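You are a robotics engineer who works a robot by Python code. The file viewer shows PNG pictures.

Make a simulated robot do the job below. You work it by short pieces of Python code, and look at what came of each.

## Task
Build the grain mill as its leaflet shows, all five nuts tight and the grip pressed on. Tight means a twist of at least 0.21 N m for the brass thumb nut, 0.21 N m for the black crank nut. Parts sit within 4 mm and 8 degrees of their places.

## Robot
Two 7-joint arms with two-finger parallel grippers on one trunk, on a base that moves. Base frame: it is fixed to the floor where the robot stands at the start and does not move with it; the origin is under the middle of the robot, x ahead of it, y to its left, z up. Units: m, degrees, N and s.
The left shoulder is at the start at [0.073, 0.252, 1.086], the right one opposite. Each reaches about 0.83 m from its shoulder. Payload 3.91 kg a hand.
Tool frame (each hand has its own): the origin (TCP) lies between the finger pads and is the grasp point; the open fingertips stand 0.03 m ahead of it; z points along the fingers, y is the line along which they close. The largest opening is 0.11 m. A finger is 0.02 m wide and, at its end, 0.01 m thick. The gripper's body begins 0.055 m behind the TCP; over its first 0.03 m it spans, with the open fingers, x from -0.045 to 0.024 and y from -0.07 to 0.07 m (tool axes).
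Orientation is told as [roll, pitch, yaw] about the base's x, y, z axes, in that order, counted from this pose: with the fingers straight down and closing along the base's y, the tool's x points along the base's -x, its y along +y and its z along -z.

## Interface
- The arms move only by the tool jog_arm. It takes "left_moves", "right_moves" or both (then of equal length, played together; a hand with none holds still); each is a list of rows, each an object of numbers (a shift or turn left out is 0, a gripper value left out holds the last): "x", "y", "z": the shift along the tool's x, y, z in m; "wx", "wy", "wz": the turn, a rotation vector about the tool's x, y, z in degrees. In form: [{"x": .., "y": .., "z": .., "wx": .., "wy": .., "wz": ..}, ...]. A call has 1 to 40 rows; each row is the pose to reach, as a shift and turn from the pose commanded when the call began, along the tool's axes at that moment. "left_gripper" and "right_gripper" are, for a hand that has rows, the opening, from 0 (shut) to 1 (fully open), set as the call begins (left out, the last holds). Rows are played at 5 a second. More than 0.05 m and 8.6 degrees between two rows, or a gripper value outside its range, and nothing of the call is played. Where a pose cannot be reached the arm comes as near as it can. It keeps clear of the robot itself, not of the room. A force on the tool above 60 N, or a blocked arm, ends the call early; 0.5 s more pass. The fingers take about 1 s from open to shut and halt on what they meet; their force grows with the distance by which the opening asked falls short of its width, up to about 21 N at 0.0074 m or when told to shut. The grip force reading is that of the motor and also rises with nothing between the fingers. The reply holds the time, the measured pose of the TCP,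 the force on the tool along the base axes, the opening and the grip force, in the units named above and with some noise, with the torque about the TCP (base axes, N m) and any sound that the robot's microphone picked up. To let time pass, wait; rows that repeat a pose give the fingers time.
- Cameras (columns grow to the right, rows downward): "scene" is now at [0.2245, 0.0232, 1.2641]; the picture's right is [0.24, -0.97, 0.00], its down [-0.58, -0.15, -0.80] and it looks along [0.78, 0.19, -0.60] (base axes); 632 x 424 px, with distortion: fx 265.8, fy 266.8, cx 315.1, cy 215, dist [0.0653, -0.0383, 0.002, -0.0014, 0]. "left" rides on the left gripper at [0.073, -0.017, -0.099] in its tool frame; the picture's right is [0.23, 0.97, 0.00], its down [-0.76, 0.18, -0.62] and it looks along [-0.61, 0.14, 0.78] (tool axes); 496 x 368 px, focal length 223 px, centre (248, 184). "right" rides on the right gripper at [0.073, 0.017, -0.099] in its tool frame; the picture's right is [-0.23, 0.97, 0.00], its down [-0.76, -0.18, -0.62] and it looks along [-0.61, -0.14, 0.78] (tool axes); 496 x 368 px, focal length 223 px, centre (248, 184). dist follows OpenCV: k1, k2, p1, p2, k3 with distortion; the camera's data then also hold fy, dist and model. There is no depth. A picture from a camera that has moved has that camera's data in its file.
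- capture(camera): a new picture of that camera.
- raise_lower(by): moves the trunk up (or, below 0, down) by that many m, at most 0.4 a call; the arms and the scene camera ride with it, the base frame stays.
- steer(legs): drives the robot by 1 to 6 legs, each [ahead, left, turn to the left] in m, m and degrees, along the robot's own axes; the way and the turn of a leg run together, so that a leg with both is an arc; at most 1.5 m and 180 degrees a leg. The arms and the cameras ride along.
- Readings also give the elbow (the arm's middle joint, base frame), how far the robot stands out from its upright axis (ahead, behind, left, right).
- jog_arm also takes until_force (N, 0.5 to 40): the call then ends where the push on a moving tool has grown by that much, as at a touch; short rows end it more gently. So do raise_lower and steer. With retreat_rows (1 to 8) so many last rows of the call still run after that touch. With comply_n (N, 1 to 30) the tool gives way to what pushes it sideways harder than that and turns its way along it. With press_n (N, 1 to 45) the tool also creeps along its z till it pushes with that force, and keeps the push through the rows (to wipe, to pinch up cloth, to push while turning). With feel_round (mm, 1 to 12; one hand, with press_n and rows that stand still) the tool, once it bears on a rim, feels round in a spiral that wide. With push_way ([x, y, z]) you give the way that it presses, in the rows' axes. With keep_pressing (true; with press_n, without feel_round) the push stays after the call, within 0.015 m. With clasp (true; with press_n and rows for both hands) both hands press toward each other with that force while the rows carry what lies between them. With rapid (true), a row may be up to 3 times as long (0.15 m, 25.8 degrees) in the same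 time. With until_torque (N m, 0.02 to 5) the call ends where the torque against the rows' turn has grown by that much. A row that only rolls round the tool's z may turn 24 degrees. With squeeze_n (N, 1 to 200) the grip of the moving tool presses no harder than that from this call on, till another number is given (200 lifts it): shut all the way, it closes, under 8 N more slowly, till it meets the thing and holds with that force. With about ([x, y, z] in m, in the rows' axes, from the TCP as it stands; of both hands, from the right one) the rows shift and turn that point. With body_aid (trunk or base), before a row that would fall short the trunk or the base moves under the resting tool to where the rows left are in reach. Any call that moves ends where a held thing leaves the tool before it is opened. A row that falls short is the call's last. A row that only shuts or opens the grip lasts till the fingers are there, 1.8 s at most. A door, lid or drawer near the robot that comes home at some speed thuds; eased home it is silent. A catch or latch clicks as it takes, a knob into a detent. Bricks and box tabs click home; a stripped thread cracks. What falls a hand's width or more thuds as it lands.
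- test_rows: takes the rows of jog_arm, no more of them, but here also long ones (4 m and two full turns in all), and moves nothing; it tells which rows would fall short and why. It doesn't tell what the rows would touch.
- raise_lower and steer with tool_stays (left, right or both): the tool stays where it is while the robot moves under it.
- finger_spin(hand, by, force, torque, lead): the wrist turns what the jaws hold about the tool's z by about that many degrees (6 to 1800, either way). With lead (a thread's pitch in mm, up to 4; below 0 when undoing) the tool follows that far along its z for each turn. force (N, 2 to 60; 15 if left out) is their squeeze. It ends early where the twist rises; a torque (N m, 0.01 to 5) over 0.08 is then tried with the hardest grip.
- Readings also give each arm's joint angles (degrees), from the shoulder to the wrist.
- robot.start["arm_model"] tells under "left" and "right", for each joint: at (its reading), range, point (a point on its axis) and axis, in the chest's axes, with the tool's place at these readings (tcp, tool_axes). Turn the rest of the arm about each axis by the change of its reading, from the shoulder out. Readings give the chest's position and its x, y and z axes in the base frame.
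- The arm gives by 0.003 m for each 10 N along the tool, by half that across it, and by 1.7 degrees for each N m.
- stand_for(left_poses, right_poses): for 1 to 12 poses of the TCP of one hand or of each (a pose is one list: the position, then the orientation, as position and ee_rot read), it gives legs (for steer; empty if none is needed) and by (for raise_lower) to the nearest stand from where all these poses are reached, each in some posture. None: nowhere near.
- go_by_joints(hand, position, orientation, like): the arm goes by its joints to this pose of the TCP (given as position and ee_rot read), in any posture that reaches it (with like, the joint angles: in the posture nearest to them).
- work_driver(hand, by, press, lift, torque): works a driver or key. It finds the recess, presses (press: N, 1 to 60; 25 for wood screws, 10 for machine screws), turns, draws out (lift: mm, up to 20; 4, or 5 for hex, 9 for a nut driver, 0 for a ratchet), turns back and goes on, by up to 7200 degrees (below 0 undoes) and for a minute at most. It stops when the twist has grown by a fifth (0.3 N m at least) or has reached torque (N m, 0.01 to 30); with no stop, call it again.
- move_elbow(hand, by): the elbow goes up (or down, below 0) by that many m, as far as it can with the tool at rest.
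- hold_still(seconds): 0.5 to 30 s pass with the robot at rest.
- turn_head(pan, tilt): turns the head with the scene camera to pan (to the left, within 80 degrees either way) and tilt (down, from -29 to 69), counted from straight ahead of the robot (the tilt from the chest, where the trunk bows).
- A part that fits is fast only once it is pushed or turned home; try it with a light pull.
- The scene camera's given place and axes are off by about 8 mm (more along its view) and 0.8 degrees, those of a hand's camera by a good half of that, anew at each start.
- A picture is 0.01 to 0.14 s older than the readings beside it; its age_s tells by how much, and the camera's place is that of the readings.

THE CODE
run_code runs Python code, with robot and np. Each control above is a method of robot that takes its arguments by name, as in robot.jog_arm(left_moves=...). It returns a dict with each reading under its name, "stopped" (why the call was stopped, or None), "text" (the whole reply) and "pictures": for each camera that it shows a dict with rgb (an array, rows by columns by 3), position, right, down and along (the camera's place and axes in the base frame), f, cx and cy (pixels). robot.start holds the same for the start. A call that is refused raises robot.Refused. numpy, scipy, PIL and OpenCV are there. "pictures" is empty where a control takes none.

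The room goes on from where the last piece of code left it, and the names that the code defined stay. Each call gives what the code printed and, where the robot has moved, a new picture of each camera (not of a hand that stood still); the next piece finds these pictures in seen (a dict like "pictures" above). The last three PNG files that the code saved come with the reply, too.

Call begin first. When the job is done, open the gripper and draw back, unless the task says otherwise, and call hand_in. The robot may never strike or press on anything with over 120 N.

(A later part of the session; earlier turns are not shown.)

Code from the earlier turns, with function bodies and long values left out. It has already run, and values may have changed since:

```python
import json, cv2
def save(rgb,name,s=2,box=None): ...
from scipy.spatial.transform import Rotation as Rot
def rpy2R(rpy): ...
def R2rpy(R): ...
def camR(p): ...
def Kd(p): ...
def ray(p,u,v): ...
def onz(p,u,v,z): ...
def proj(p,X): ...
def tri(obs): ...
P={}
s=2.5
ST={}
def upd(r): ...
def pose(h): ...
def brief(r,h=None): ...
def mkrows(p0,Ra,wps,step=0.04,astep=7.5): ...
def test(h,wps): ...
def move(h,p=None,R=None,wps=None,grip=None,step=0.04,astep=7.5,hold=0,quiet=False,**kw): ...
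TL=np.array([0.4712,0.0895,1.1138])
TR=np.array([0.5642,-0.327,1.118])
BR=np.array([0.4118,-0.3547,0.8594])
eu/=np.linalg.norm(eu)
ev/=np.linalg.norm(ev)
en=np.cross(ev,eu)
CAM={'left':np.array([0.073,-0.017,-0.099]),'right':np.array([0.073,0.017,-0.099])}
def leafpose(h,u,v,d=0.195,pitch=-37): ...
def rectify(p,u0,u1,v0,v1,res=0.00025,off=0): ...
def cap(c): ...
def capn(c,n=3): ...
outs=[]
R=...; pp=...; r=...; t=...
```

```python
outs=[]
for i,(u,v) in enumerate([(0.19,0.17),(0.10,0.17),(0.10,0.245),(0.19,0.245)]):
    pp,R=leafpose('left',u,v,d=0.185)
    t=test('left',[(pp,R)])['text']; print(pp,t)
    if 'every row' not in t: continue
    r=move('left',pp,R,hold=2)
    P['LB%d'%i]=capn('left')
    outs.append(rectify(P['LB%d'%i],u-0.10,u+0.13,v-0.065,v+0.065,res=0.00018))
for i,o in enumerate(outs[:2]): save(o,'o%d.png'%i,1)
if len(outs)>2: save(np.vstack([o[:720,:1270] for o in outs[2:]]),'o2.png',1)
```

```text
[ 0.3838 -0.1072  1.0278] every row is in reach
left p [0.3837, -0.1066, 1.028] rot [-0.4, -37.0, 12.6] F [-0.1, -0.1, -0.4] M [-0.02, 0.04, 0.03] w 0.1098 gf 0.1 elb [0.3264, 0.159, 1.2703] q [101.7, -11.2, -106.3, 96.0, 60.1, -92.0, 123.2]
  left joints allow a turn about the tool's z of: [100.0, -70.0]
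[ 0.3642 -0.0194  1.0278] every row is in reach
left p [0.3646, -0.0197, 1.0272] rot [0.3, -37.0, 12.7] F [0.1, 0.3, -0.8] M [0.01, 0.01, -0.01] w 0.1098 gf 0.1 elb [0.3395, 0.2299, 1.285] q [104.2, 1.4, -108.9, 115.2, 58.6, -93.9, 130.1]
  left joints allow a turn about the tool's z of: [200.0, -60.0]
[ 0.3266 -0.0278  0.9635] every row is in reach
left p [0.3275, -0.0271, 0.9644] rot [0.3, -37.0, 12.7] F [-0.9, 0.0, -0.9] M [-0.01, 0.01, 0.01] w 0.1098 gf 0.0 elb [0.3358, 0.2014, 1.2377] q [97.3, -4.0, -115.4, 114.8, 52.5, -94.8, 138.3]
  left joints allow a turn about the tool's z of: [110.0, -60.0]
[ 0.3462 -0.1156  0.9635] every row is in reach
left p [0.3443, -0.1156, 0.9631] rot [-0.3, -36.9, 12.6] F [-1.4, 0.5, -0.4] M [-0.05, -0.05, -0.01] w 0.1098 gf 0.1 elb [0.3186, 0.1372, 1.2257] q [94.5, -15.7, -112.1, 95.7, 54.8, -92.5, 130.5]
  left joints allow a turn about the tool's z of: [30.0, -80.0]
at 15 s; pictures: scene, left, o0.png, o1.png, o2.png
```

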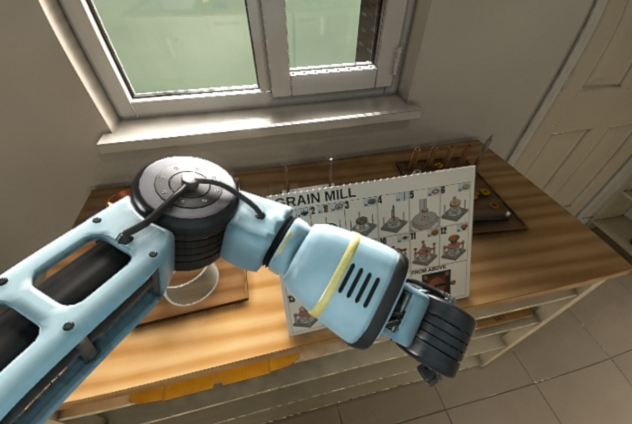

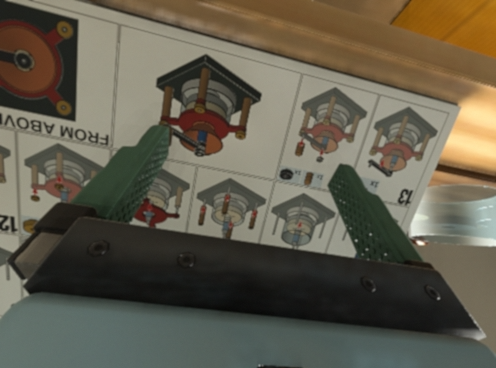

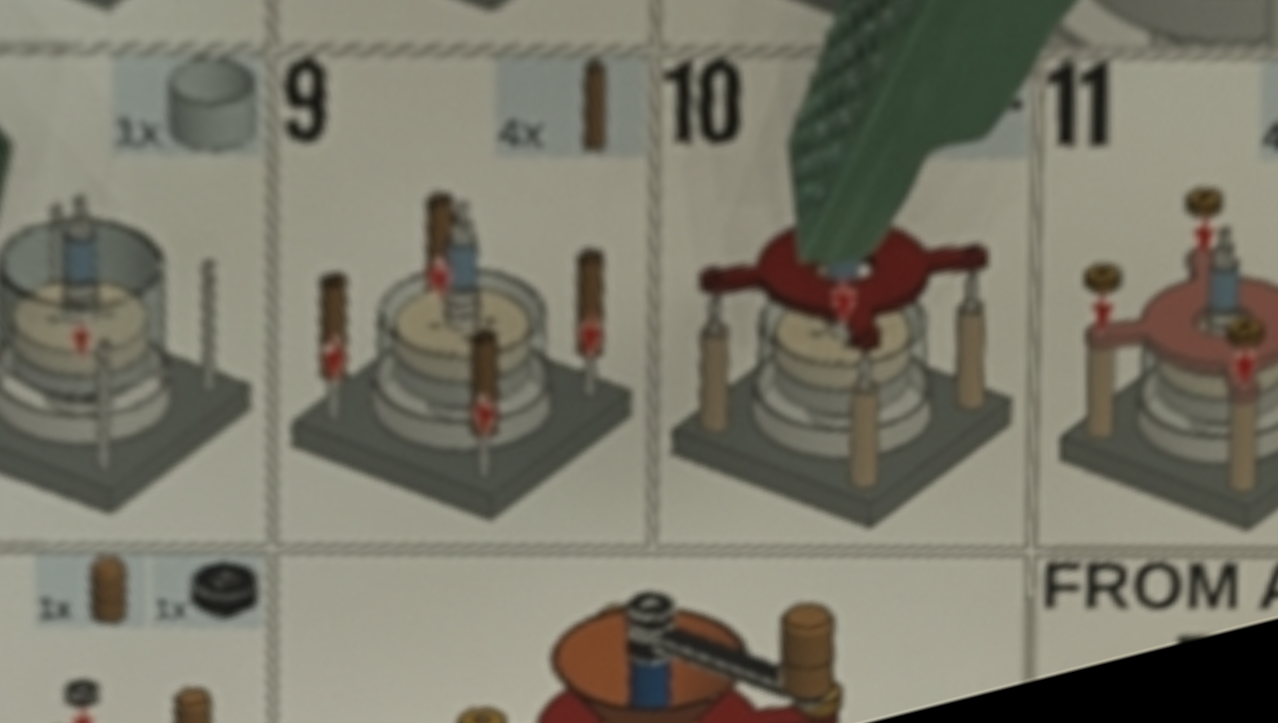

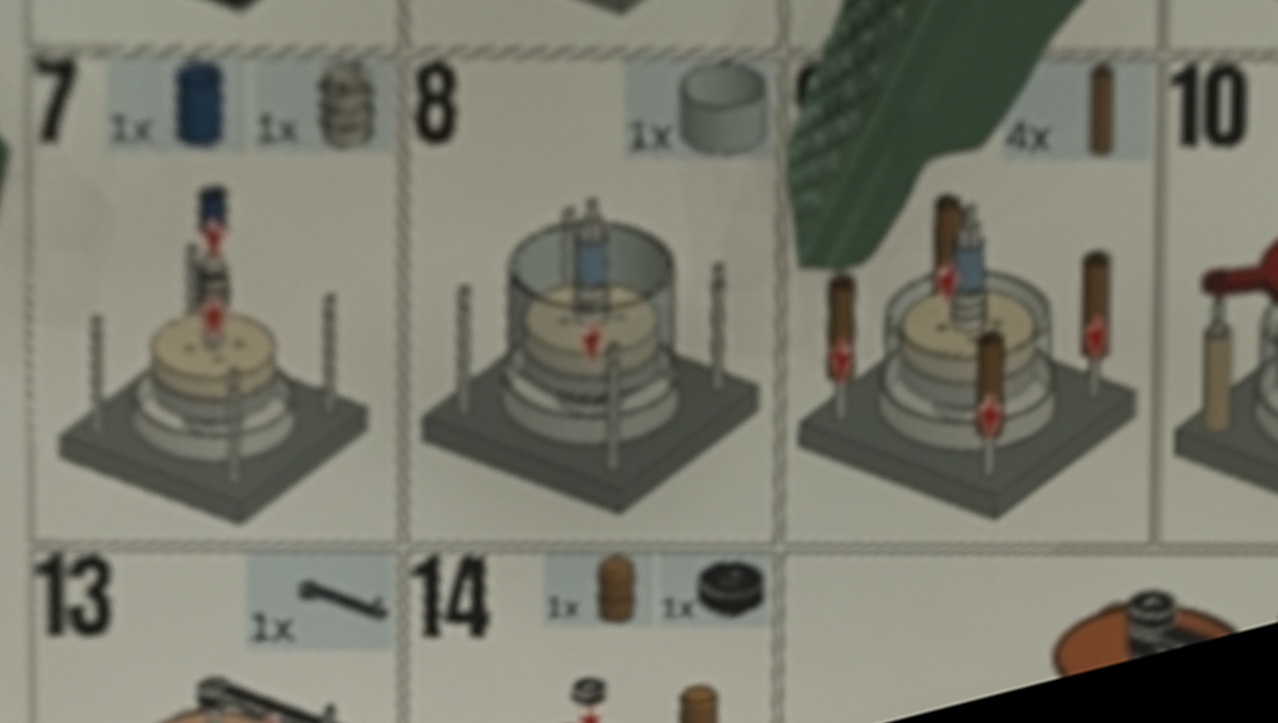

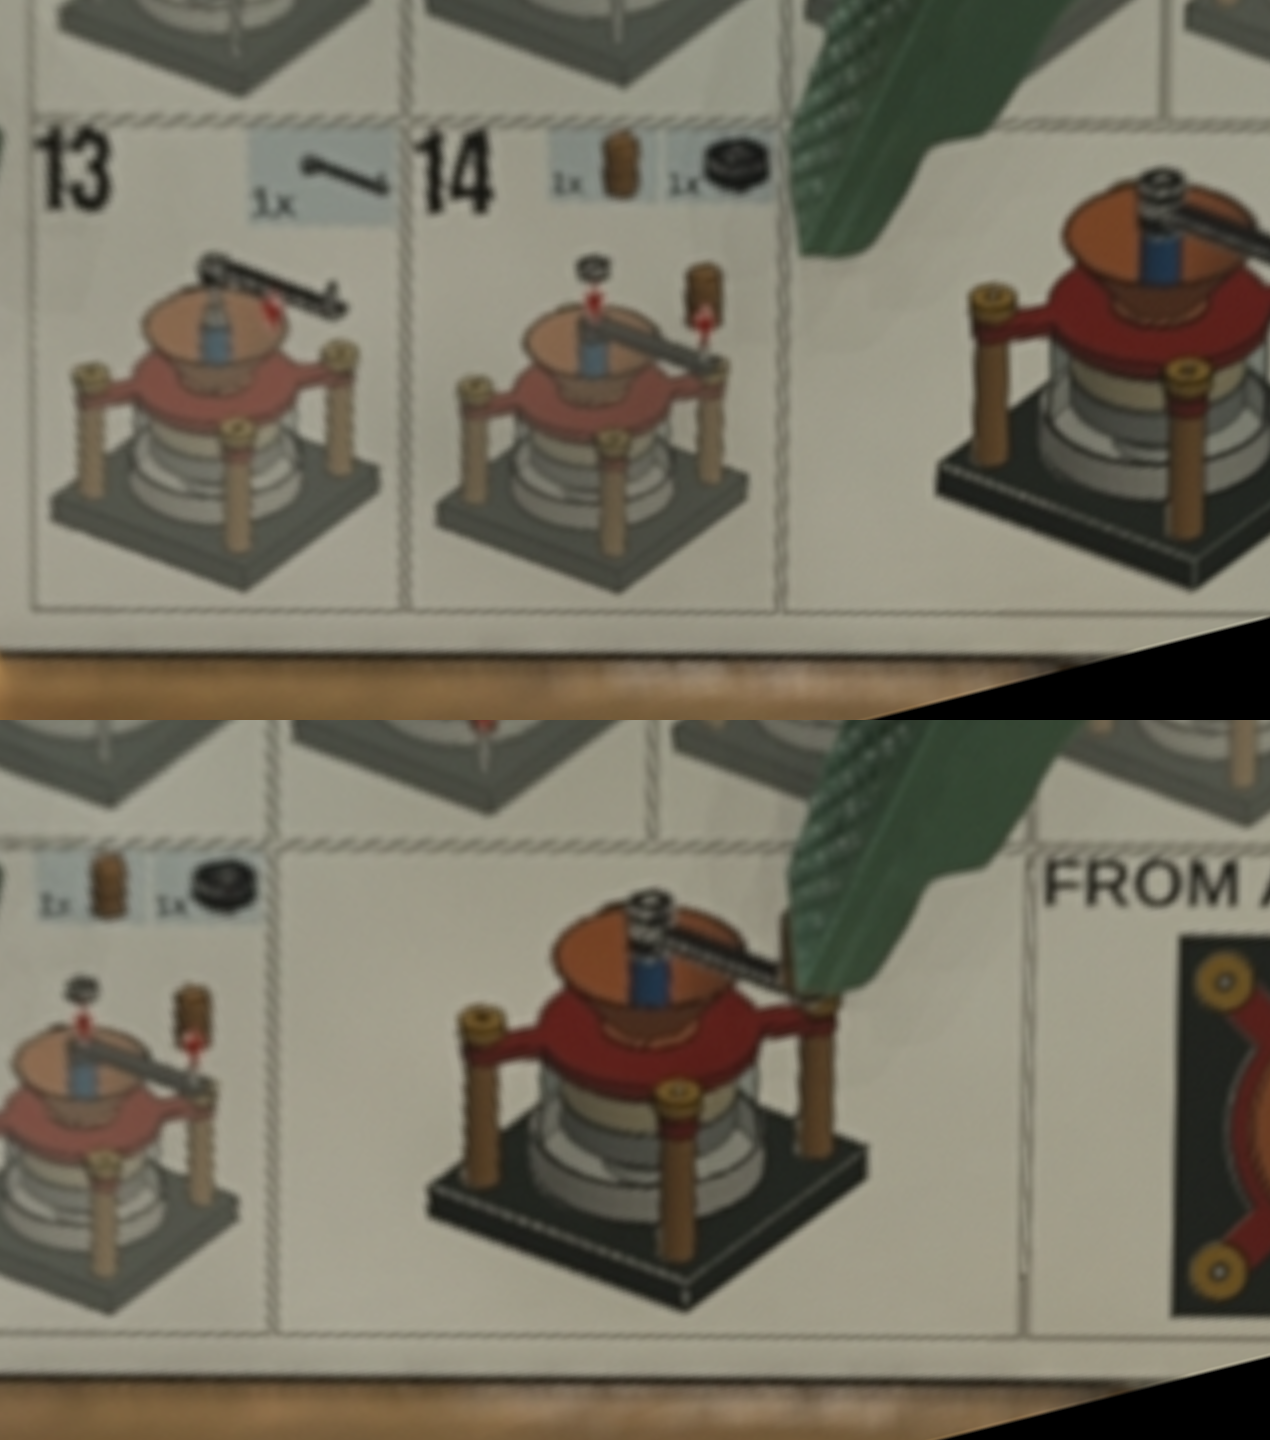

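```python
pp,R=leafpose('left',0.05,0.10,d=0.22)
r=move('left',wps=[(pp,R),([0.36,0.25,1.22],rpy2R([0,-20,12.6]))],hold=1)
outs=[]
pp,R=leafpose('right',0.40,0.05,d=0.23)
print(test('right',[(pp,R)])['text'])
r=move('right',pp,R)
for i,(u,v) in enumerate([(0.35,0.08),(0.26,0.08),(0.34,0.165),(0.34,0.25)]):
    pp,R=leafpose('right',u,v,d=0.18)
    t=test('right',[(pp,R)])['text']; print(pp,t)
    if 'every row' not in t: continue
    r=move('right',pp,R,hold=2)
    P['RA%d'%i]=capn('right')
    outs.append(rectify(P['RA%d'%i],u-0.09,u+0.09,v-0.062,v+0.05,res=0.00015)[:740,:1190])
save(np.vstack(outs[:2]),'o0.png',1);save(np.vstack(outs[2:]),'o1.png',1)
```

```text
left p [0.3599, 0.2487, 1.2222] rot [0.3, -20.4, 12.2] F [-0.5, 0.2, -1.2] M [0.0, -0.01, -0.01] w 0.1098 gf 0.1 elb [0.1919, 0.5185, 1.3386] q [121.9, 58.0, -87.0, 130.6, 94.4, -97.6, 84.1]
  left joints allow a turn about the tool's z of: [250.0, -80.0]
every row is in reach
right p [0.4579, -0.3421, 1.155] rot [0.1, -36.5, 12.7] F [0.6, -0.5, 0.4] M [-0.05, 0.02, 0.0] w 0.11 gf 0.1 elb [0.1081, -0.537, 1.4044] q [-17.1, 119.8, 20.8, 122.1, 84.0, -39.6, 43.3]
  right joints allow a turn about the tool's z of: [130.0, -210.0]
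[ 0.4754 -0.2856  1.1025] every row is in reach
right p [0.4771, -0.2846, 1.1006] rot [-0.3, -37.4, 12.9] F [-0.3, 0.0, -0.2] M [0.01, -0.03, 0.0] w 0.11 gf 0.1 elb [0.1767, -0.499, 1.4035] q [-33.6, 129.6, 28.3, 122.3, 64.6, -35.2, 68.0]
  right joints allow a turn about the tool's z of: [110.0, -260.0]
[ 0.4558 -0.1977  1.1025] every row is in reach
right p [0.4567, -0.1978, 1.1029] rot [0.4, -37.0, 12.4] F [0.2, -0.2, 0.6] M [-0.01, 0.01, -0.01] w 0.11 gf 0.0 elb [0.2199, -0.4629, 1.4069] q [-41.3, 138.1, 41.2, 127.3, 59.8, -45.1, 84.6]
  right joints allow a turn about the tool's z of: [100.0, -260.0]
[ 0.4306 -0.2853  1.0295] every row is in reach
right p [0.4288, -0.285, 1.0297] rot [-0.3, -36.9, 12.9] F [-0.2, -0.6, 0.7] M [0.02, -0.06, -0.02] w 0.11 gf 0.0 elb [0.1729, -0.5258, 1.3482] q [-45.2, 122.1, 30.3, 130.1, 42.5, -41.3, 80.6]
  right joints allow a turn about the tool's z of: [100.0, -290.0]
[ 0.388  -0.2948  0.9566] every row is in reach
right p [0.3876, -0.2941, 0.9569] rot [0.3, -37.1, 11.9] F [0.3, 0.8, -0.2] M [0.02, -0.01, -0.02] w 0.11 gf 0.0 elb [0.1786, -0.533, 1.3056] q [-56.6, 119.7, 26.7, 132.5, 19.7, -43.2, 95.1]
  right joints allow a turn about the tool's z of: [80.0, -310.0]
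at 24 s; pictures: scene, right, left, o0.png, o1.png
```

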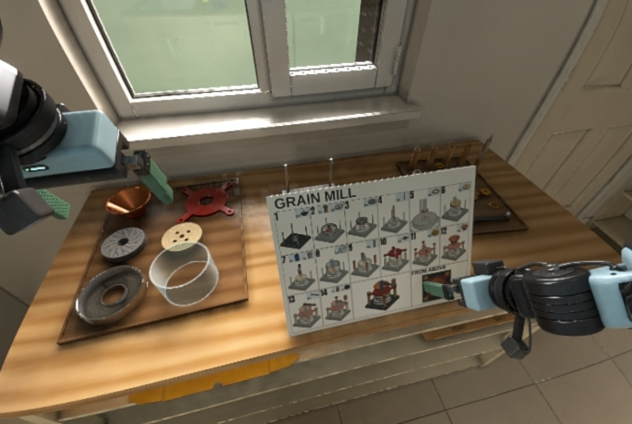

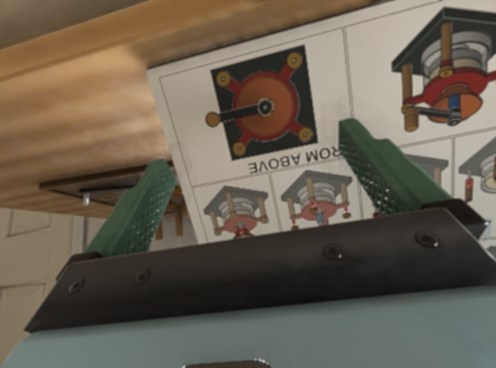

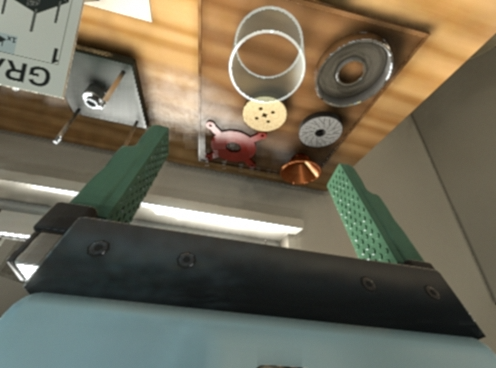

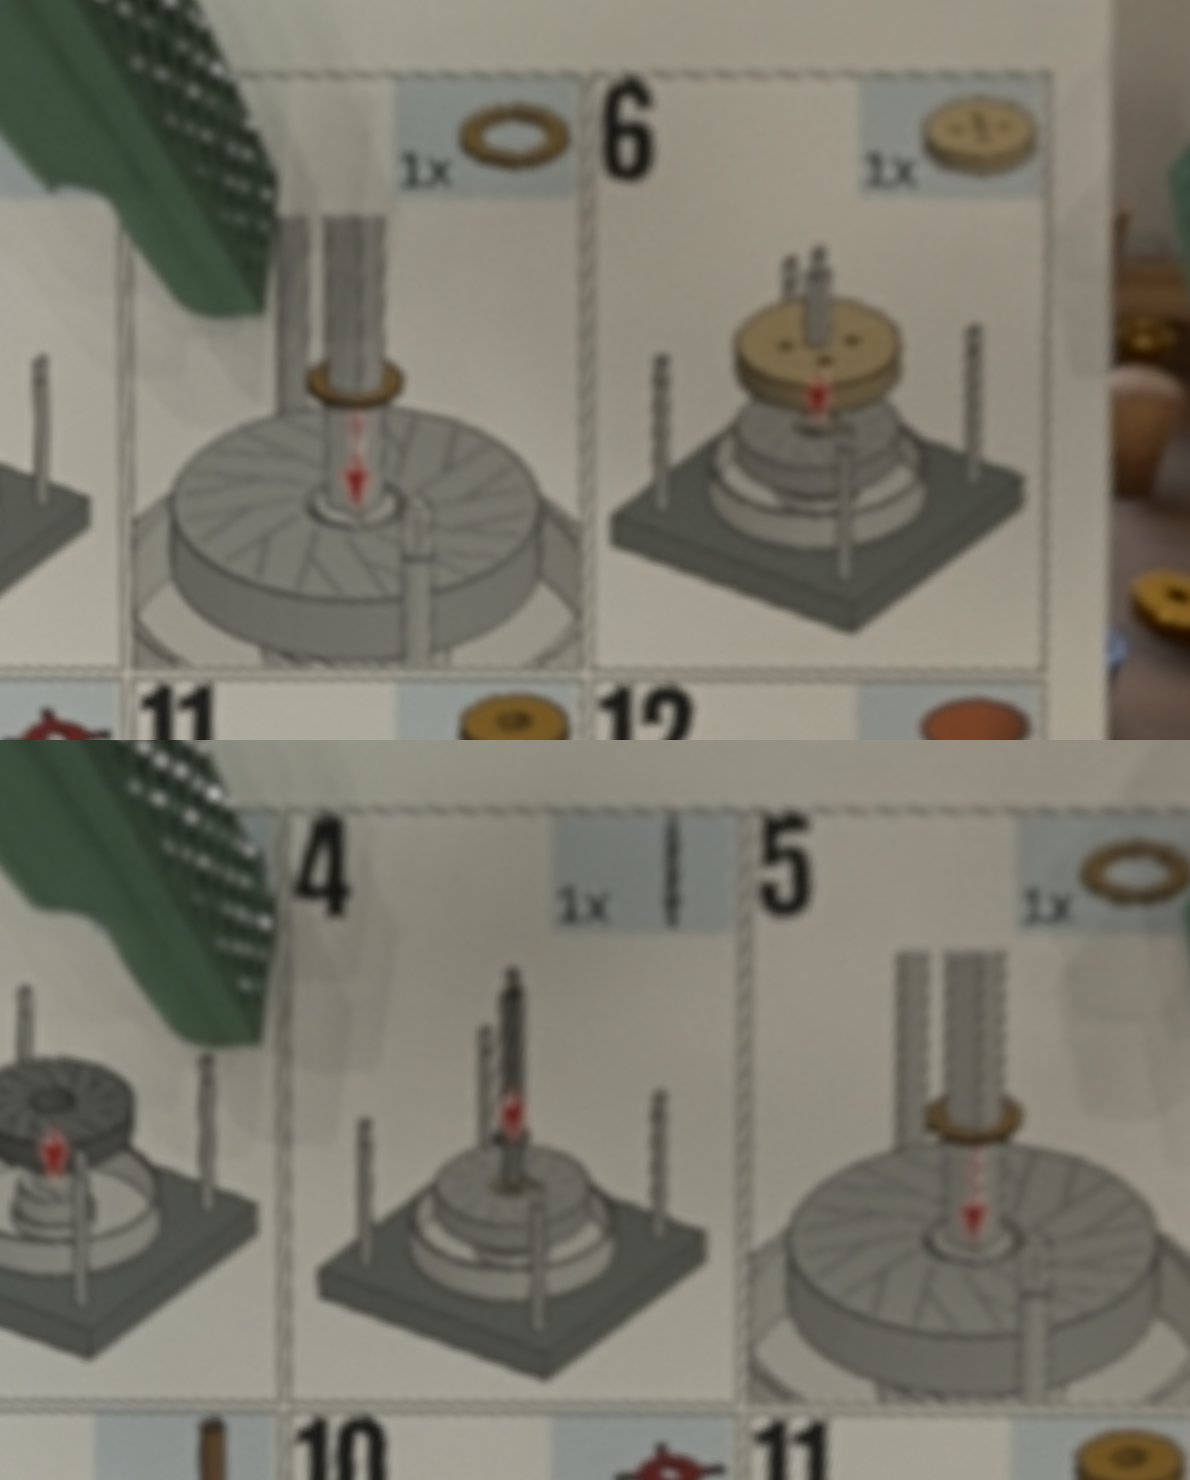

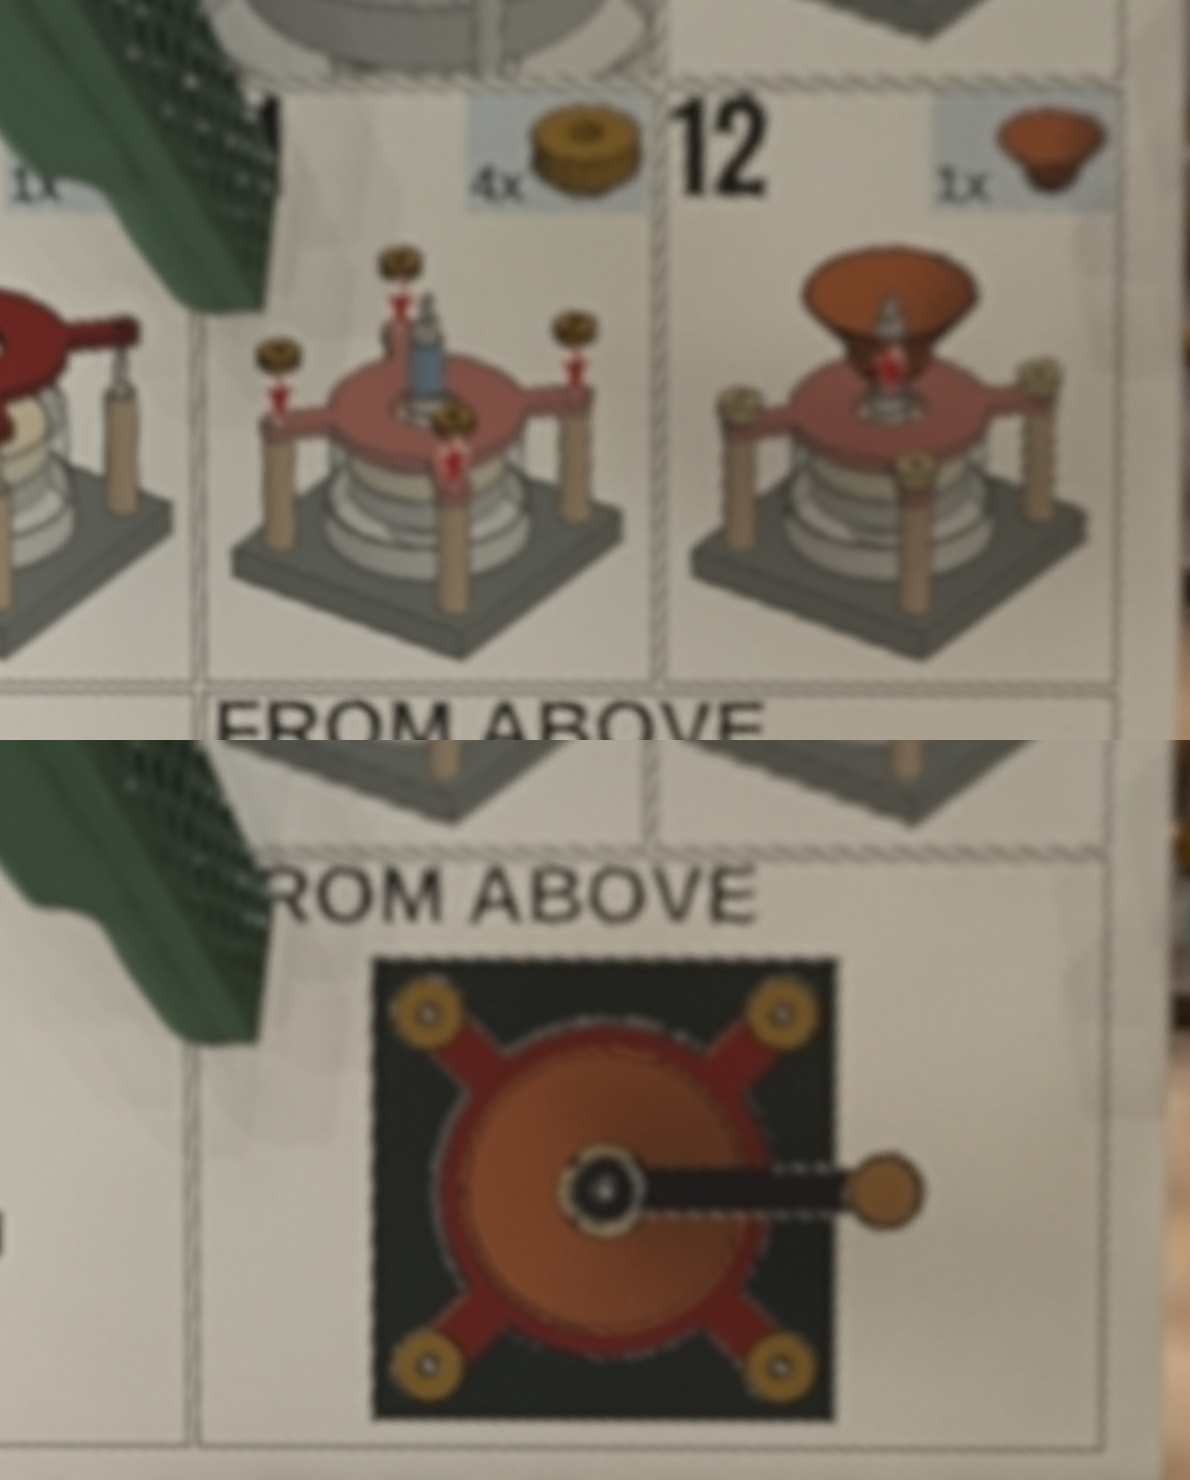

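```python
YAW=12.6
pp,R=leafpose('right',0.45,0.10,d=0.24)
w=[(pp,R),([0.45,-0.50,1.2],rpy2R([0,-15,YAW])),([0.58,-0.52,1.18],rpy2R([0,-5,YAW]))]
print(test('right',w)['text'])
r=move('right',wps=w,hold=2)
w=[([0.50,0.22,1.22],rpy2R([0,-10,0])),([0.60,0.17,1.17],rpy2R([0,-5,-20]))]
print(test('left',w)['text'])
r=move('left',wps=w,hold=2)
P['r2']=capn('right');P['l2']=capn('left')
save(P['r2']['rgb'][::-1,::-1],'o0.png',3);save(P['l2']['rgb'][::-1,::-1],'o1.png',3)
```

```text
every row is in reach
right p [0.5812, -0.5196, 1.1801] rot [-0.2, -5.0, 12.8] F [0.0, 0.5, -0.3] M [0.01, 0.03, 0.0] w 0.11 gf 0.0 elb [0.2717, -0.436, 1.3478] q [-59.1, 143.0, 45.8, 32.1, 126.4, -86.2, -24.9]
  right joints allow a turn about the tool's z of: [200.0, -150.0]
every row is in reach
left p [0.5996, 0.1697, 1.1706] rot [-0.2, -4.8, -19.9] F [-0.2, -0.5, 0.7] M [-0.01, -0.02, 0.01] w 0.1098 gf 0.0 elb [0.3287, 0.3337, 1.3125] q [108.6, 19.7, -90.4, 56.7, 95.2, -93.3, 17.5]
  left joints allow a turn about the tool's z of: [190.0, -150.0]
at 31 s; pictures: scene, right, left, o0.png, o1.png
```

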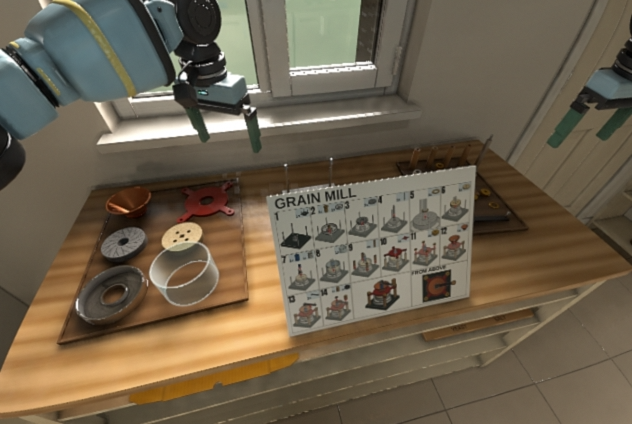

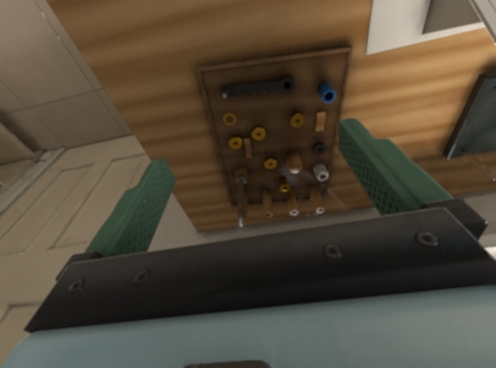

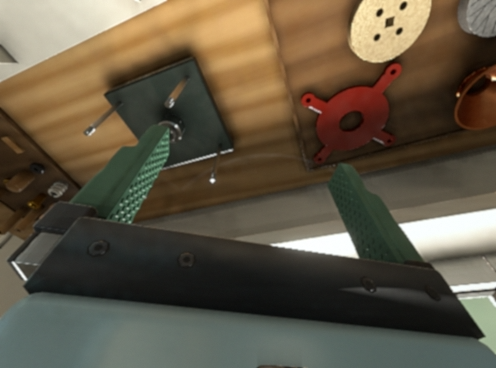

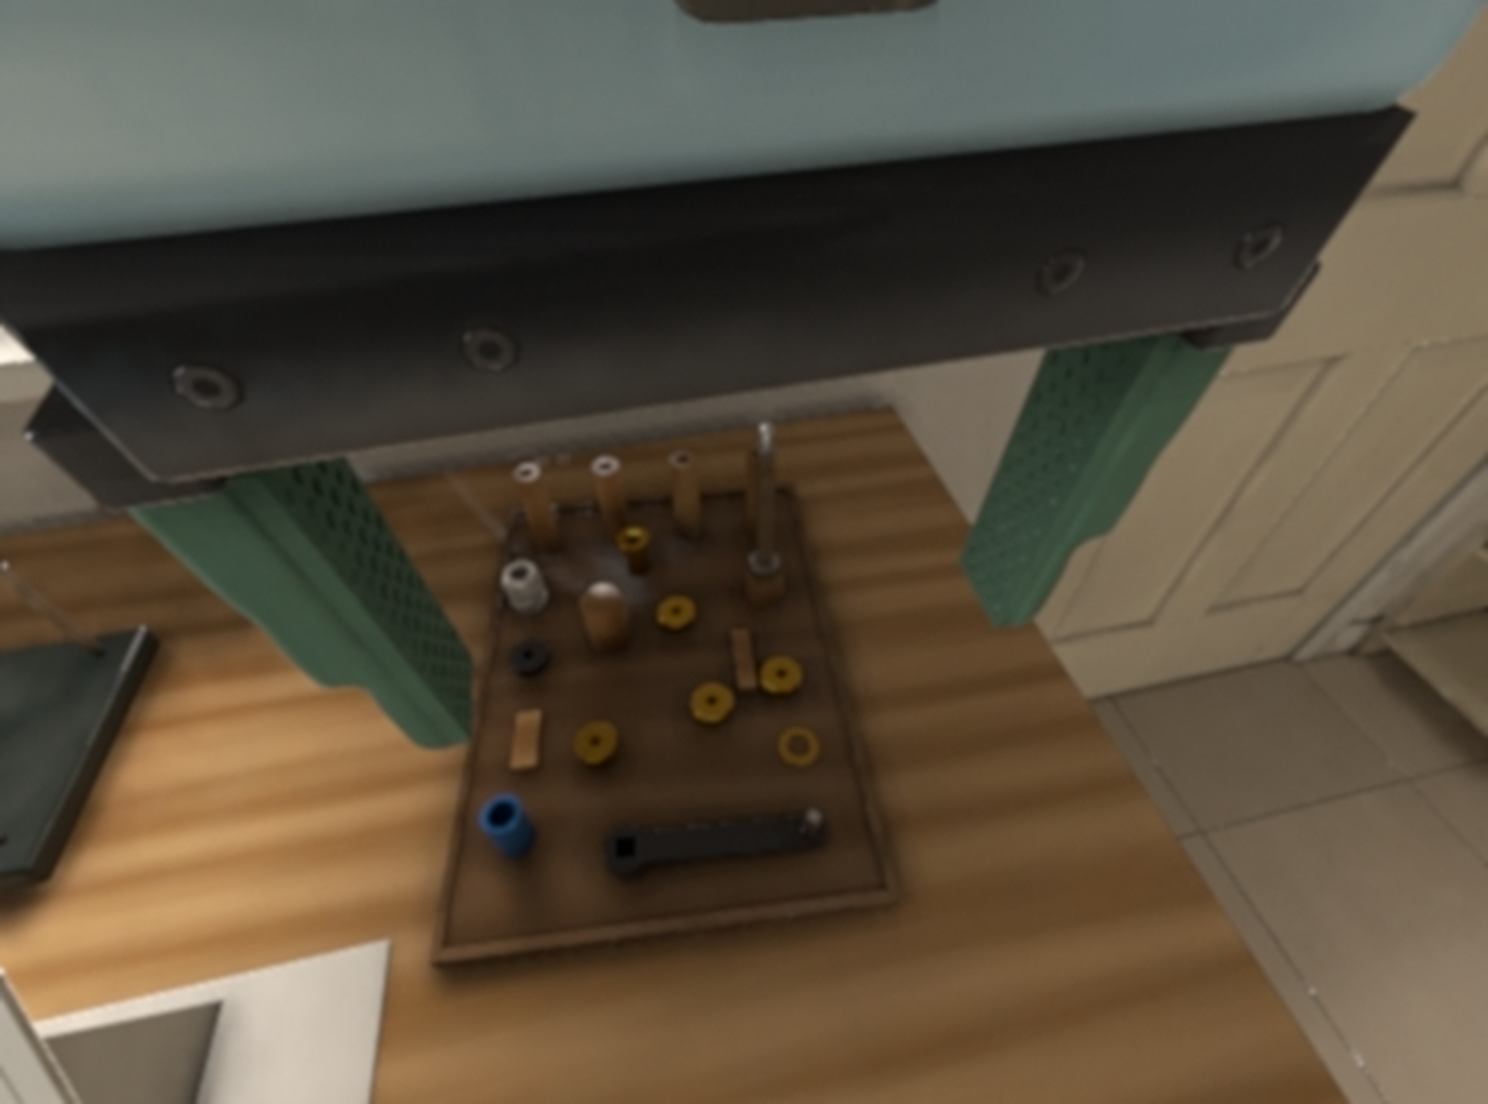

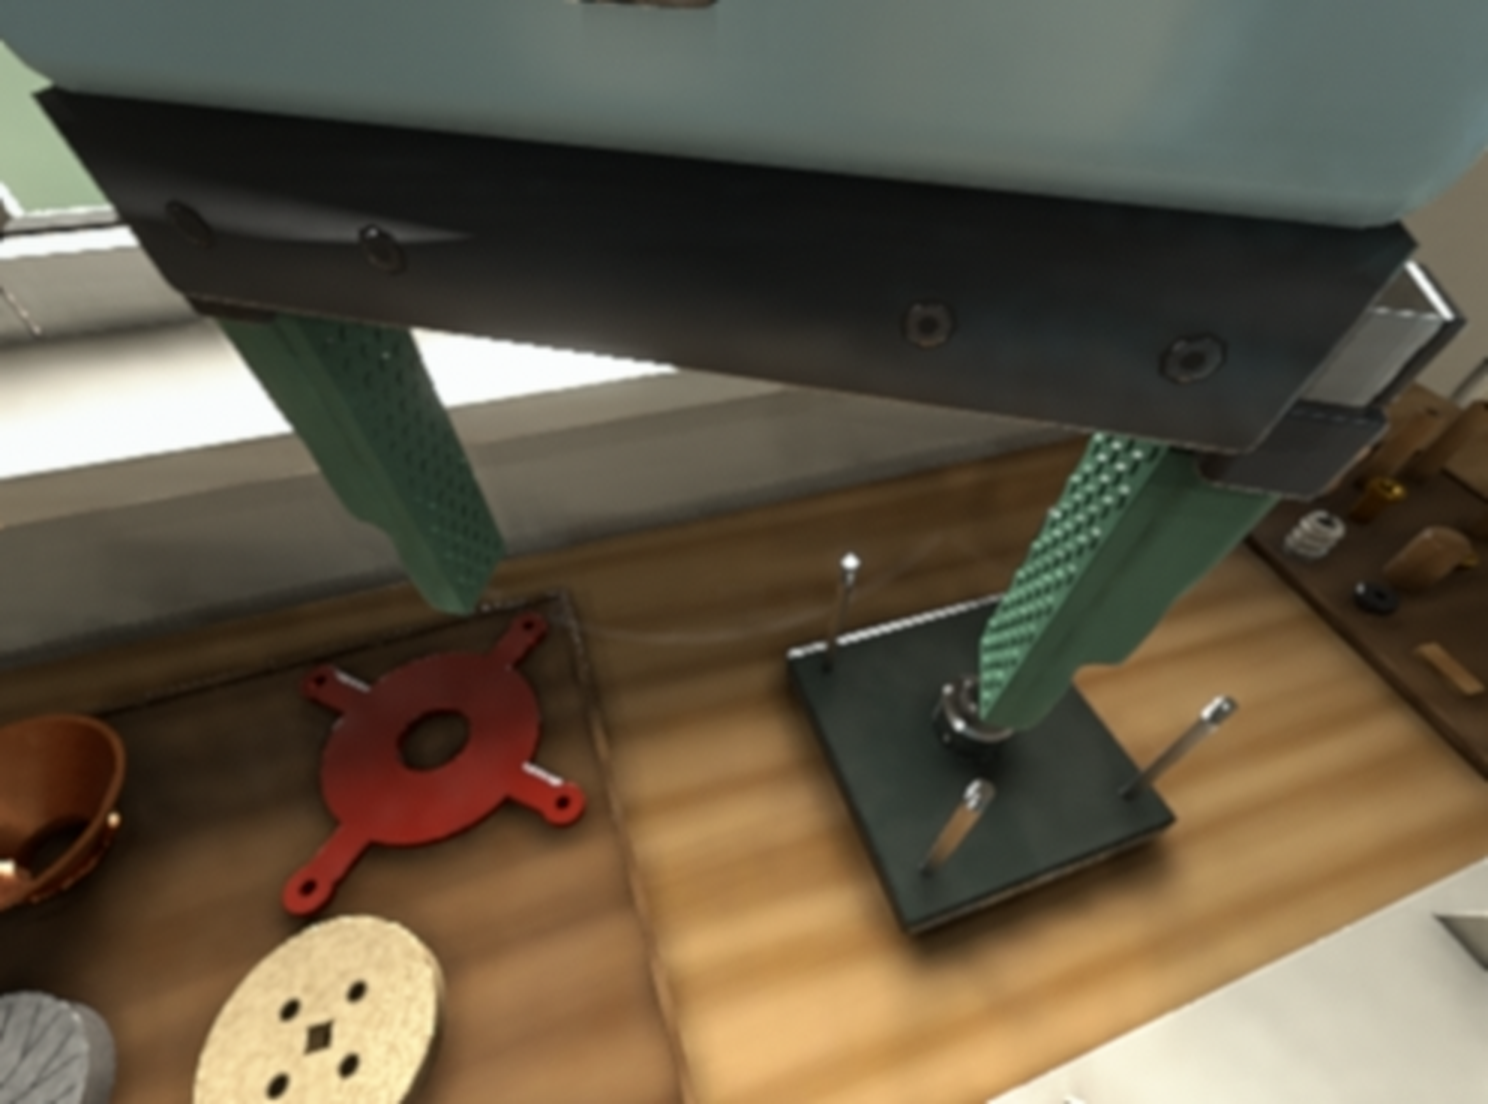

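```python
C=Rot.from_euler('z',YAW,degrees=True).as_matrix()
def toC(p): return C.T@np.array(p,float)
def frC(p): return C@np.array(p,float)
def fl(u,v,s=3): return 496-u/s-0.5,368-v/s-0.5   # from flipped, scaled picture
for n,(u,v) in dict(blue=(515,845),crank=(625,860),crankend=(812,835),washer=(798,746),n1=(596,745),n2=(712,705),n3=(781,677),n4=(676,615),blk=(530,660),grip=(606,640),spring=(530,605),bush=(638,567),shaft=(766,595),t1=(545,540),t2=(612,530),t3=(688,528),t4=(757,520),trayFL=(435,960),trayFR=(897,897),trayBR=(795,490),cBR=(893,405),foot=(390,940)).items():
    X=onz(P['r2'],*fl(u,v),0.845);print(n,X,toC(X))
for n,(u,v) in dict(red=(434,740),cream=(318,1037),bFL=(912,925),bFR=(1175,818),bBL=(790,658),rFL=(925,870),rFR=(1128,795),rBL=(828,665)).items():
    X=onz(P['l2'],*fl(u,v),0.86);print(n,X,toC(X))
print('leaflet',toC(TL),toC(TR),toC(BR))
for n,(u,v) in dict(cfl=(0,1030),cfm=(740,868),cfr=(1575,675),cbr=(1195,348),cbl=(232,477),pan=(280,740),glass=(480,705),grey=(310,610),hop=(335,530)).items():
    print(n,toC(onz(P['s2'],u/s,v/s,0.84)))
print(ST['stands out'])
```

```text
blue [ 0.6538 -0.3728  0.845 ] [ 0.5567 -0.5065  0.845 ]
crank [ 0.6441 -0.4431  0.845 ] [ 0.5319 -0.5729  0.845 ]
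crankend [ 0.6581 -0.5594  0.845 ] [ 0.5202 -0.6895  0.845 ]
washer [ 0.7187 -0.5543  0.845 ] [ 0.5804 -0.6978  0.845 ]
n1 [ 0.7211 -0.4139  0.845 ] [ 0.6135 -0.5612  0.845 ]
n2 [ 0.7516 -0.4939  0.845 ] [ 0.6257 -0.6459  0.845 ]
n3 [ 0.7747 -0.545   0.845 ] [ 0.6371 -0.7009  0.845 ]
n4 [ 0.8348 -0.4623  0.845 ] [ 0.7138 -0.6333  0.845 ]
blk [ 0.7927 -0.3524  0.845 ] [ 0.6967 -0.5168  0.845 ]
grip [ 0.8107 -0.4086  0.845 ] [ 0.702  -0.5756  0.845 ]
spring [ 0.8472 -0.3406  0.845 ] [ 0.7525 -0.5172  0.845 ]
bush [ 0.888  -0.4259  0.845 ] [ 0.7737 -0.6093  0.845 ]
shaft [ 0.8546 -0.536   0.845 ] [ 0.7171 -0.7096  0.845 ]
t1 [ 0.9225 -0.338   0.845 ] [ 0.8266 -0.5311  0.845 ]
t2 [ 0.9342 -0.3972  0.845 ] [ 0.8251 -0.5914  0.845 ]
t3 [ 0.9355 -0.4668  0.845 ] [ 0.8111 -0.6597  0.845 ]
t4 [ 0.9448 -0.5303  0.845 ] [ 0.8064 -0.7236  0.845 ]
trayFL [ 0.591  -0.3421  0.845 ] [ 0.5022 -0.4628  0.845 ]
trayFR [ 0.6216 -0.6069  0.845 ] [ 0.4742 -0.7279  0.845 ]
trayBR [ 0.9859 -0.5678  0.845 ] [ 0.8383 -0.7692  0.845 ]
cBR [ 1.1259 -0.6847  0.845 ] [ 0.9494 -0.9138  0.845 ]
foot [ 0.6013 -0.313   0.845 ] [ 0.5185 -0.4366  0.845 ]
red [0.7425 0.3466 0.86  ] [0.8003 0.1763 0.86  ]
cream [0.5882 0.3718 0.86  ] [0.6551 0.2345 0.86  ]
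bFL [0.6036 0.0695 0.86  ] [ 0.6042 -0.0638  0.86  ]
bFR [ 0.6428 -0.1077  0.86  ] [ 0.6038 -0.2453  0.86  ]
bBL [0.7814 0.1072 0.86  ] [ 0.786  -0.0659  0.86  ]
rFL [0.6304 0.0538 0.86  ] [ 0.6269 -0.085   0.86  ]
rFR [ 0.6595 -0.0861  0.86  ] [ 0.6248 -0.2279  0.86  ]
rBL [0.7728 0.0811 0.86  ] [ 0.7719 -0.0894  0.86  ]
leaflet [ 0.4794 -0.0154  1.1138] [ 0.4793 -0.4422  1.118 ] [ 0.3245 -0.436   0.8594]
cfl [0.3117 0.5249 0.84  ]
cfm [ 0.3103 -0.0283  0.84  ]
cfr [ 0.3097 -0.9117  0.84  ]
cbr [ 0.9833 -0.9428  0.84  ]
cbl [0.9619 0.557  0.84  ]
pan [0.524  0.3783 0.84  ]
glass [0.52   0.1995 0.84  ]
grey [0.6889 0.3941 0.84  ]
hop [0.821 0.399 0.84 ]
[0.642, 0.28, 0.404, 0.591]
at 31 s; pictures: none, as the robot has not moved
```

```python
def PP(c,rpy): return list(map(float,frC(c)))+list(map(float,rpy))
for nm,c in dict(base=(0.70,-0.157,0.89),baseup=(0.70,-0.157,1.10),far=(0.772,-0.089,0.99),tube=(0.82,-0.6,0.93),red=(0.8,0.176,0.87),blue=(0.556,-0.5,0.87)).items():
    for h in ('left','right'):
        r=robot.stand_for(**{h+'_poses':[PP(c,[0,0,YAW])]}); print(nm,h,r['text'].replace('\n',' | '))
r=robot.turn_head(pan=0,tilt=69); upd(r)
```

```text
base left legs: [[0.075, -0.225, 0.0], [0.0, 0.0, -15.0]] | by: -0.2
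base right legs: [[0.0, 0.0, 60.0]] | by: -0.1
baseup left legs: [[0.0, 0.0, -60.0]] | by: 0.0
baseup right legs: [[0.0, 0.0, 60.0]] | by: 0.0
far left legs: [[0.0, 0.0, -60.0]] | by: -0.1
far right legs: [[0.0, 0.075, 0.0], [0.0, 0.0, 60.0]] | by: -0.1
tube left legs: [[0.825, -1.05, 0.0]] | by: 0.0
tube right legs: [[0.15, -0.6, 0.0], [0.0, 0.0, 90.0]] | by: -0.1
red left legs: [[0.0, 0.075, 0.0], [0.0, 0.0, -60.0]] | by: -0.2
red right legs: [[0.0, 0.075, 0.0], [0.0, 0.0, 90.0]] | by: -0.2
blue left legs: [[0.075, -0.375, 0.0], [0.0, 0.0, -15.0]] | by: -0.1
blue right legs: [[0.0, 0.0, 30.0]] | by: -0.1
at 32 s; pictures: scene
```

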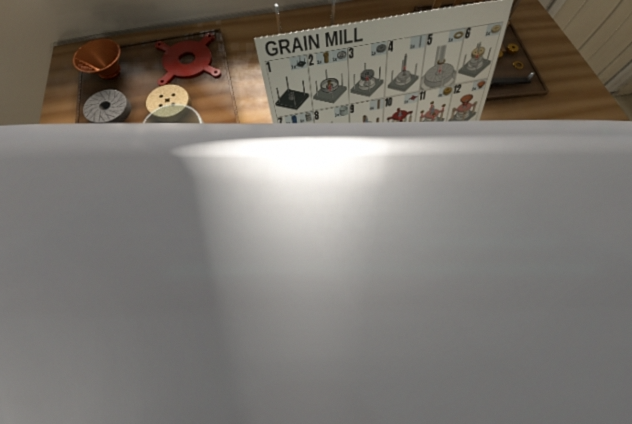

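```python
upd(robot.turn_head(pan=0,tilt=45))
r=move('left',wps=[([0.50,0.25,1.24],rpy2R([0,-10,0])),([0.40,0.28,1.24],rpy2R([0,-10,0]))])
w=[([0.45,-0.52,1.2],rpy2R([0,0,20])),([0.22,-0.55,1.05],rpy2R([0,0,90]))]
print(test('right',w)['text'])
r=move('right',wps=w,hold=2)
P['r3']=cap('right');save(np.asarray(P['r3']['rgb'])[::-1,::-1],'o0.png',2.5)
print(ST['stands out'])
```

```text
left p [0.4016, 0.2798, 1.2375] rot [-0.1, -9.9, -0.2] F [-0.1, 0.0, -1.0] M [0.03, 0.0, 0.01] w 0.1098 gf 0.0 elb [0.193, 0.5184, 1.3332] q [120.5, 58.0, -86.4, 114.1, 101.8, -99.9, 57.2]
  left joints allow a turn about the tool's z of: [230.0, -110.0]
every row is in reach
right p [0.2196, -0.5481, 1.052] rot [0.0, 0.0, 90.1] F [-0.3, 0.4, 0.2] M [-0.01, 0.04, 0.0] w 0.11 gf 0.0 elb [-0.0796, -0.5613, 1.1577] q [-40.6, 63.4, 60.5, 121.6, 79.4, -105.9, -82.0]
  right joints allow a turn about the tool's z of: [250.0, -90.0]
[0.434, 0.28, 0.586, 0.649]
at 39 s; pictures: scene, right, left, o0.png
```

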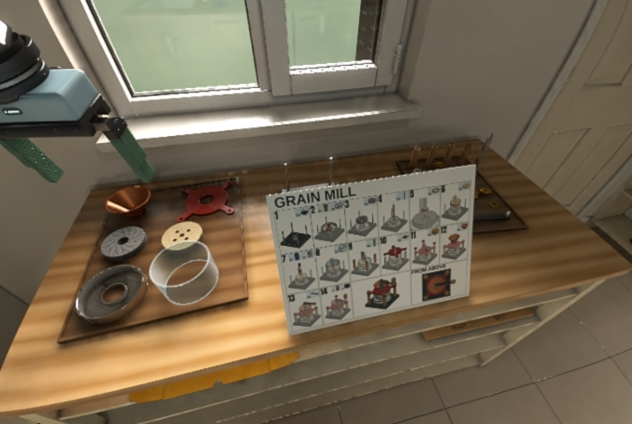

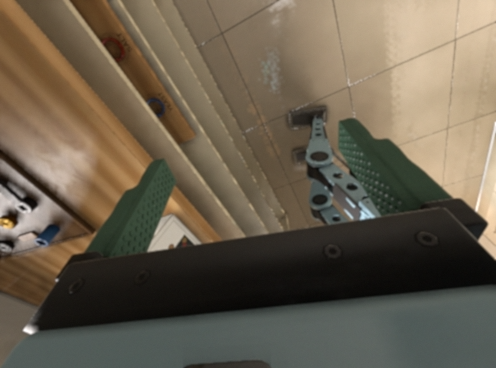

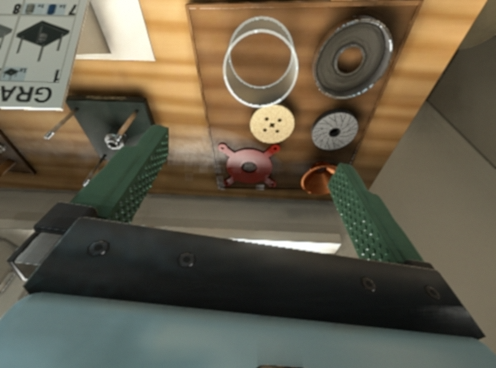

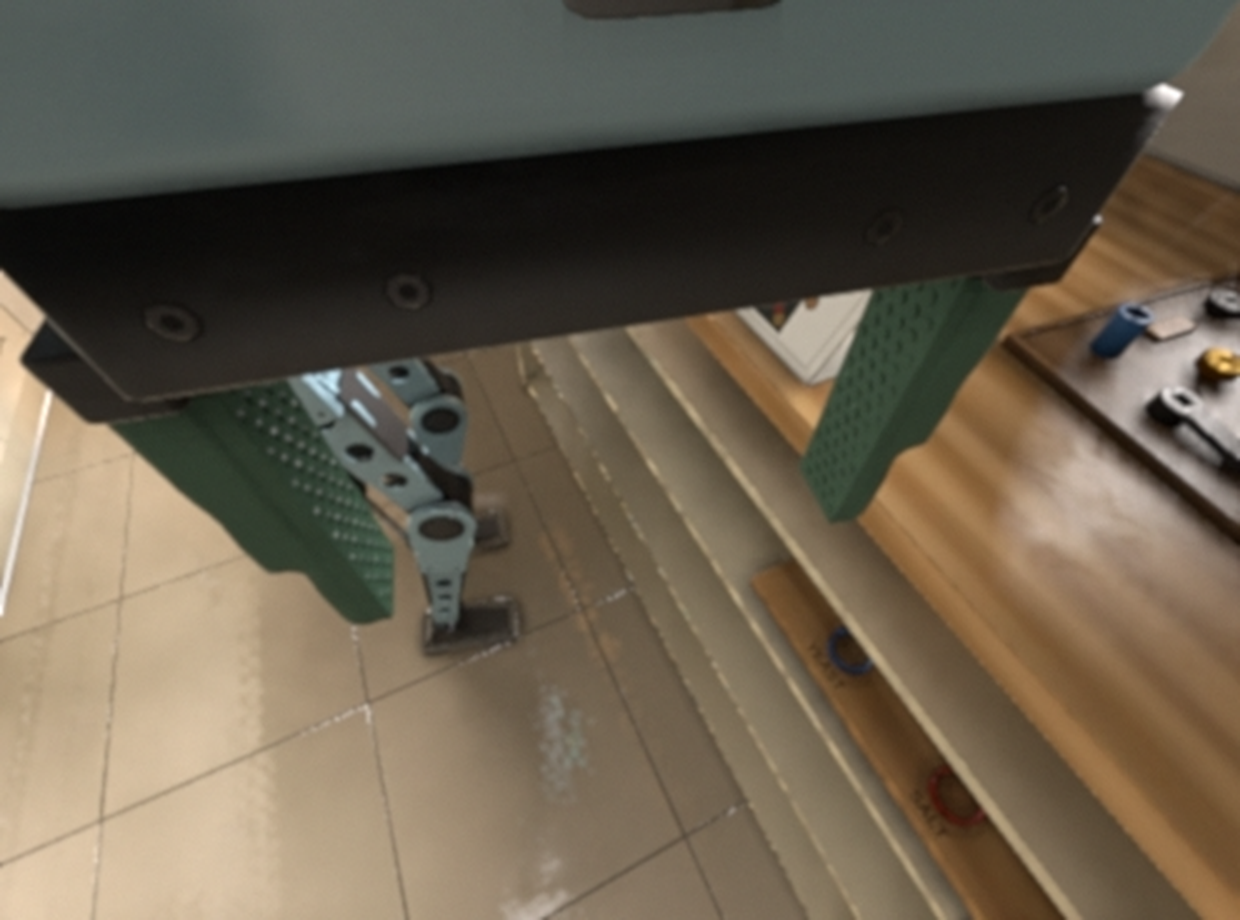

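```python
X,e=tri([(P['s0'],543,126),(P['s1'],943/s,137/s),(P['s2'],1050/s,274/s)]);print('sill R',toC(X),e)
print('sill L at same z',toC(onz(P['s2'],243/s,360/s,X[2])))
P['l3']=seen['left']
save(np.asarray(P['l3']['rgb'])[::-1,::-1],'o0.png',3)
AM=robot.start['arm_model']
def fk(h,q,full=False):
    m=AM[h];T=np.eye(4);pts=[]
    for i in range(7):
        a=np.array(m['axis'][i]);a=a/np.linalg.norm(a);pt=np.array(m['point'][i])
        pts.append(T[:3,:3]@pt+T[:3,3])
        Ri=Rot.from_rotvec(a*np.radians(q[i]-m['at'][i])).as_matrix()
        Ti=np.eye(4);Ti[:3,:3]=Ri;Ti[:3,3]=pt-Ri@pt;T=T@Ti
    tcp=T[:3,:3]@np.array(m['tcp'])+T[:3,3];Rt=T[:3,:3]@np.array(m['tool_axes']).T
    return (tcp,Rt,np.array(pts)) if full else (tcp,Rt)
def armpts(h):
    Rc=np.array(ST['chest axes']).T;pc=np.array(ST['chest position'])
    tcp,Rt,pts=fk(h,ST[h+'_joint angles'],True)
    return pc+Rc@tcp,Rc@Rt,pc+pts@Rc.T
for h in('left','right'):
    a,b,c=armpts(h);print(a,pose(h)[0],R2rpy(b));print(c)
```

```text
sill R [ 0.9165 -0.5786  1.0342] [array([-0.3,  0.5]), array([-0.5, -0.7]), array([0.5, 0.2])]
sill L at same z [0.9034 0.4264 1.0342]
[0.4005 0.2797 1.2394] [0.4    0.2802 1.2386] [-0.0266 -9.927  -0.2781]
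[[0.0077 0.1817 1.2569]
 [0.0077 0.2517 1.2569]
 [0.0562 0.3364 1.278 ]
 [0.1924 0.518  1.3383]
 [0.2639 0.4532 1.3736]
 [0.3677 0.2799 1.4266]
 [0.3772 0.2797 1.3724]]
[ 0.2211 -0.5486  1.0522] [ 0.2196 -0.5481  1.052 ] [-0.0533 -0.0052 90.1753]
[[ 0.0077 -0.1823  1.2569]
 [ 0.0077 -0.2523  1.2569]
 [-0.0259 -0.3416  1.2275]
 [-0.0771 -0.5615  1.1631]
 [ 0.0222 -0.5771  1.1848]
 [ 0.2209 -0.5486  1.2422]
 [ 0.221  -0.5486  1.1872]]
at 39 s; pictures: o0.png
```

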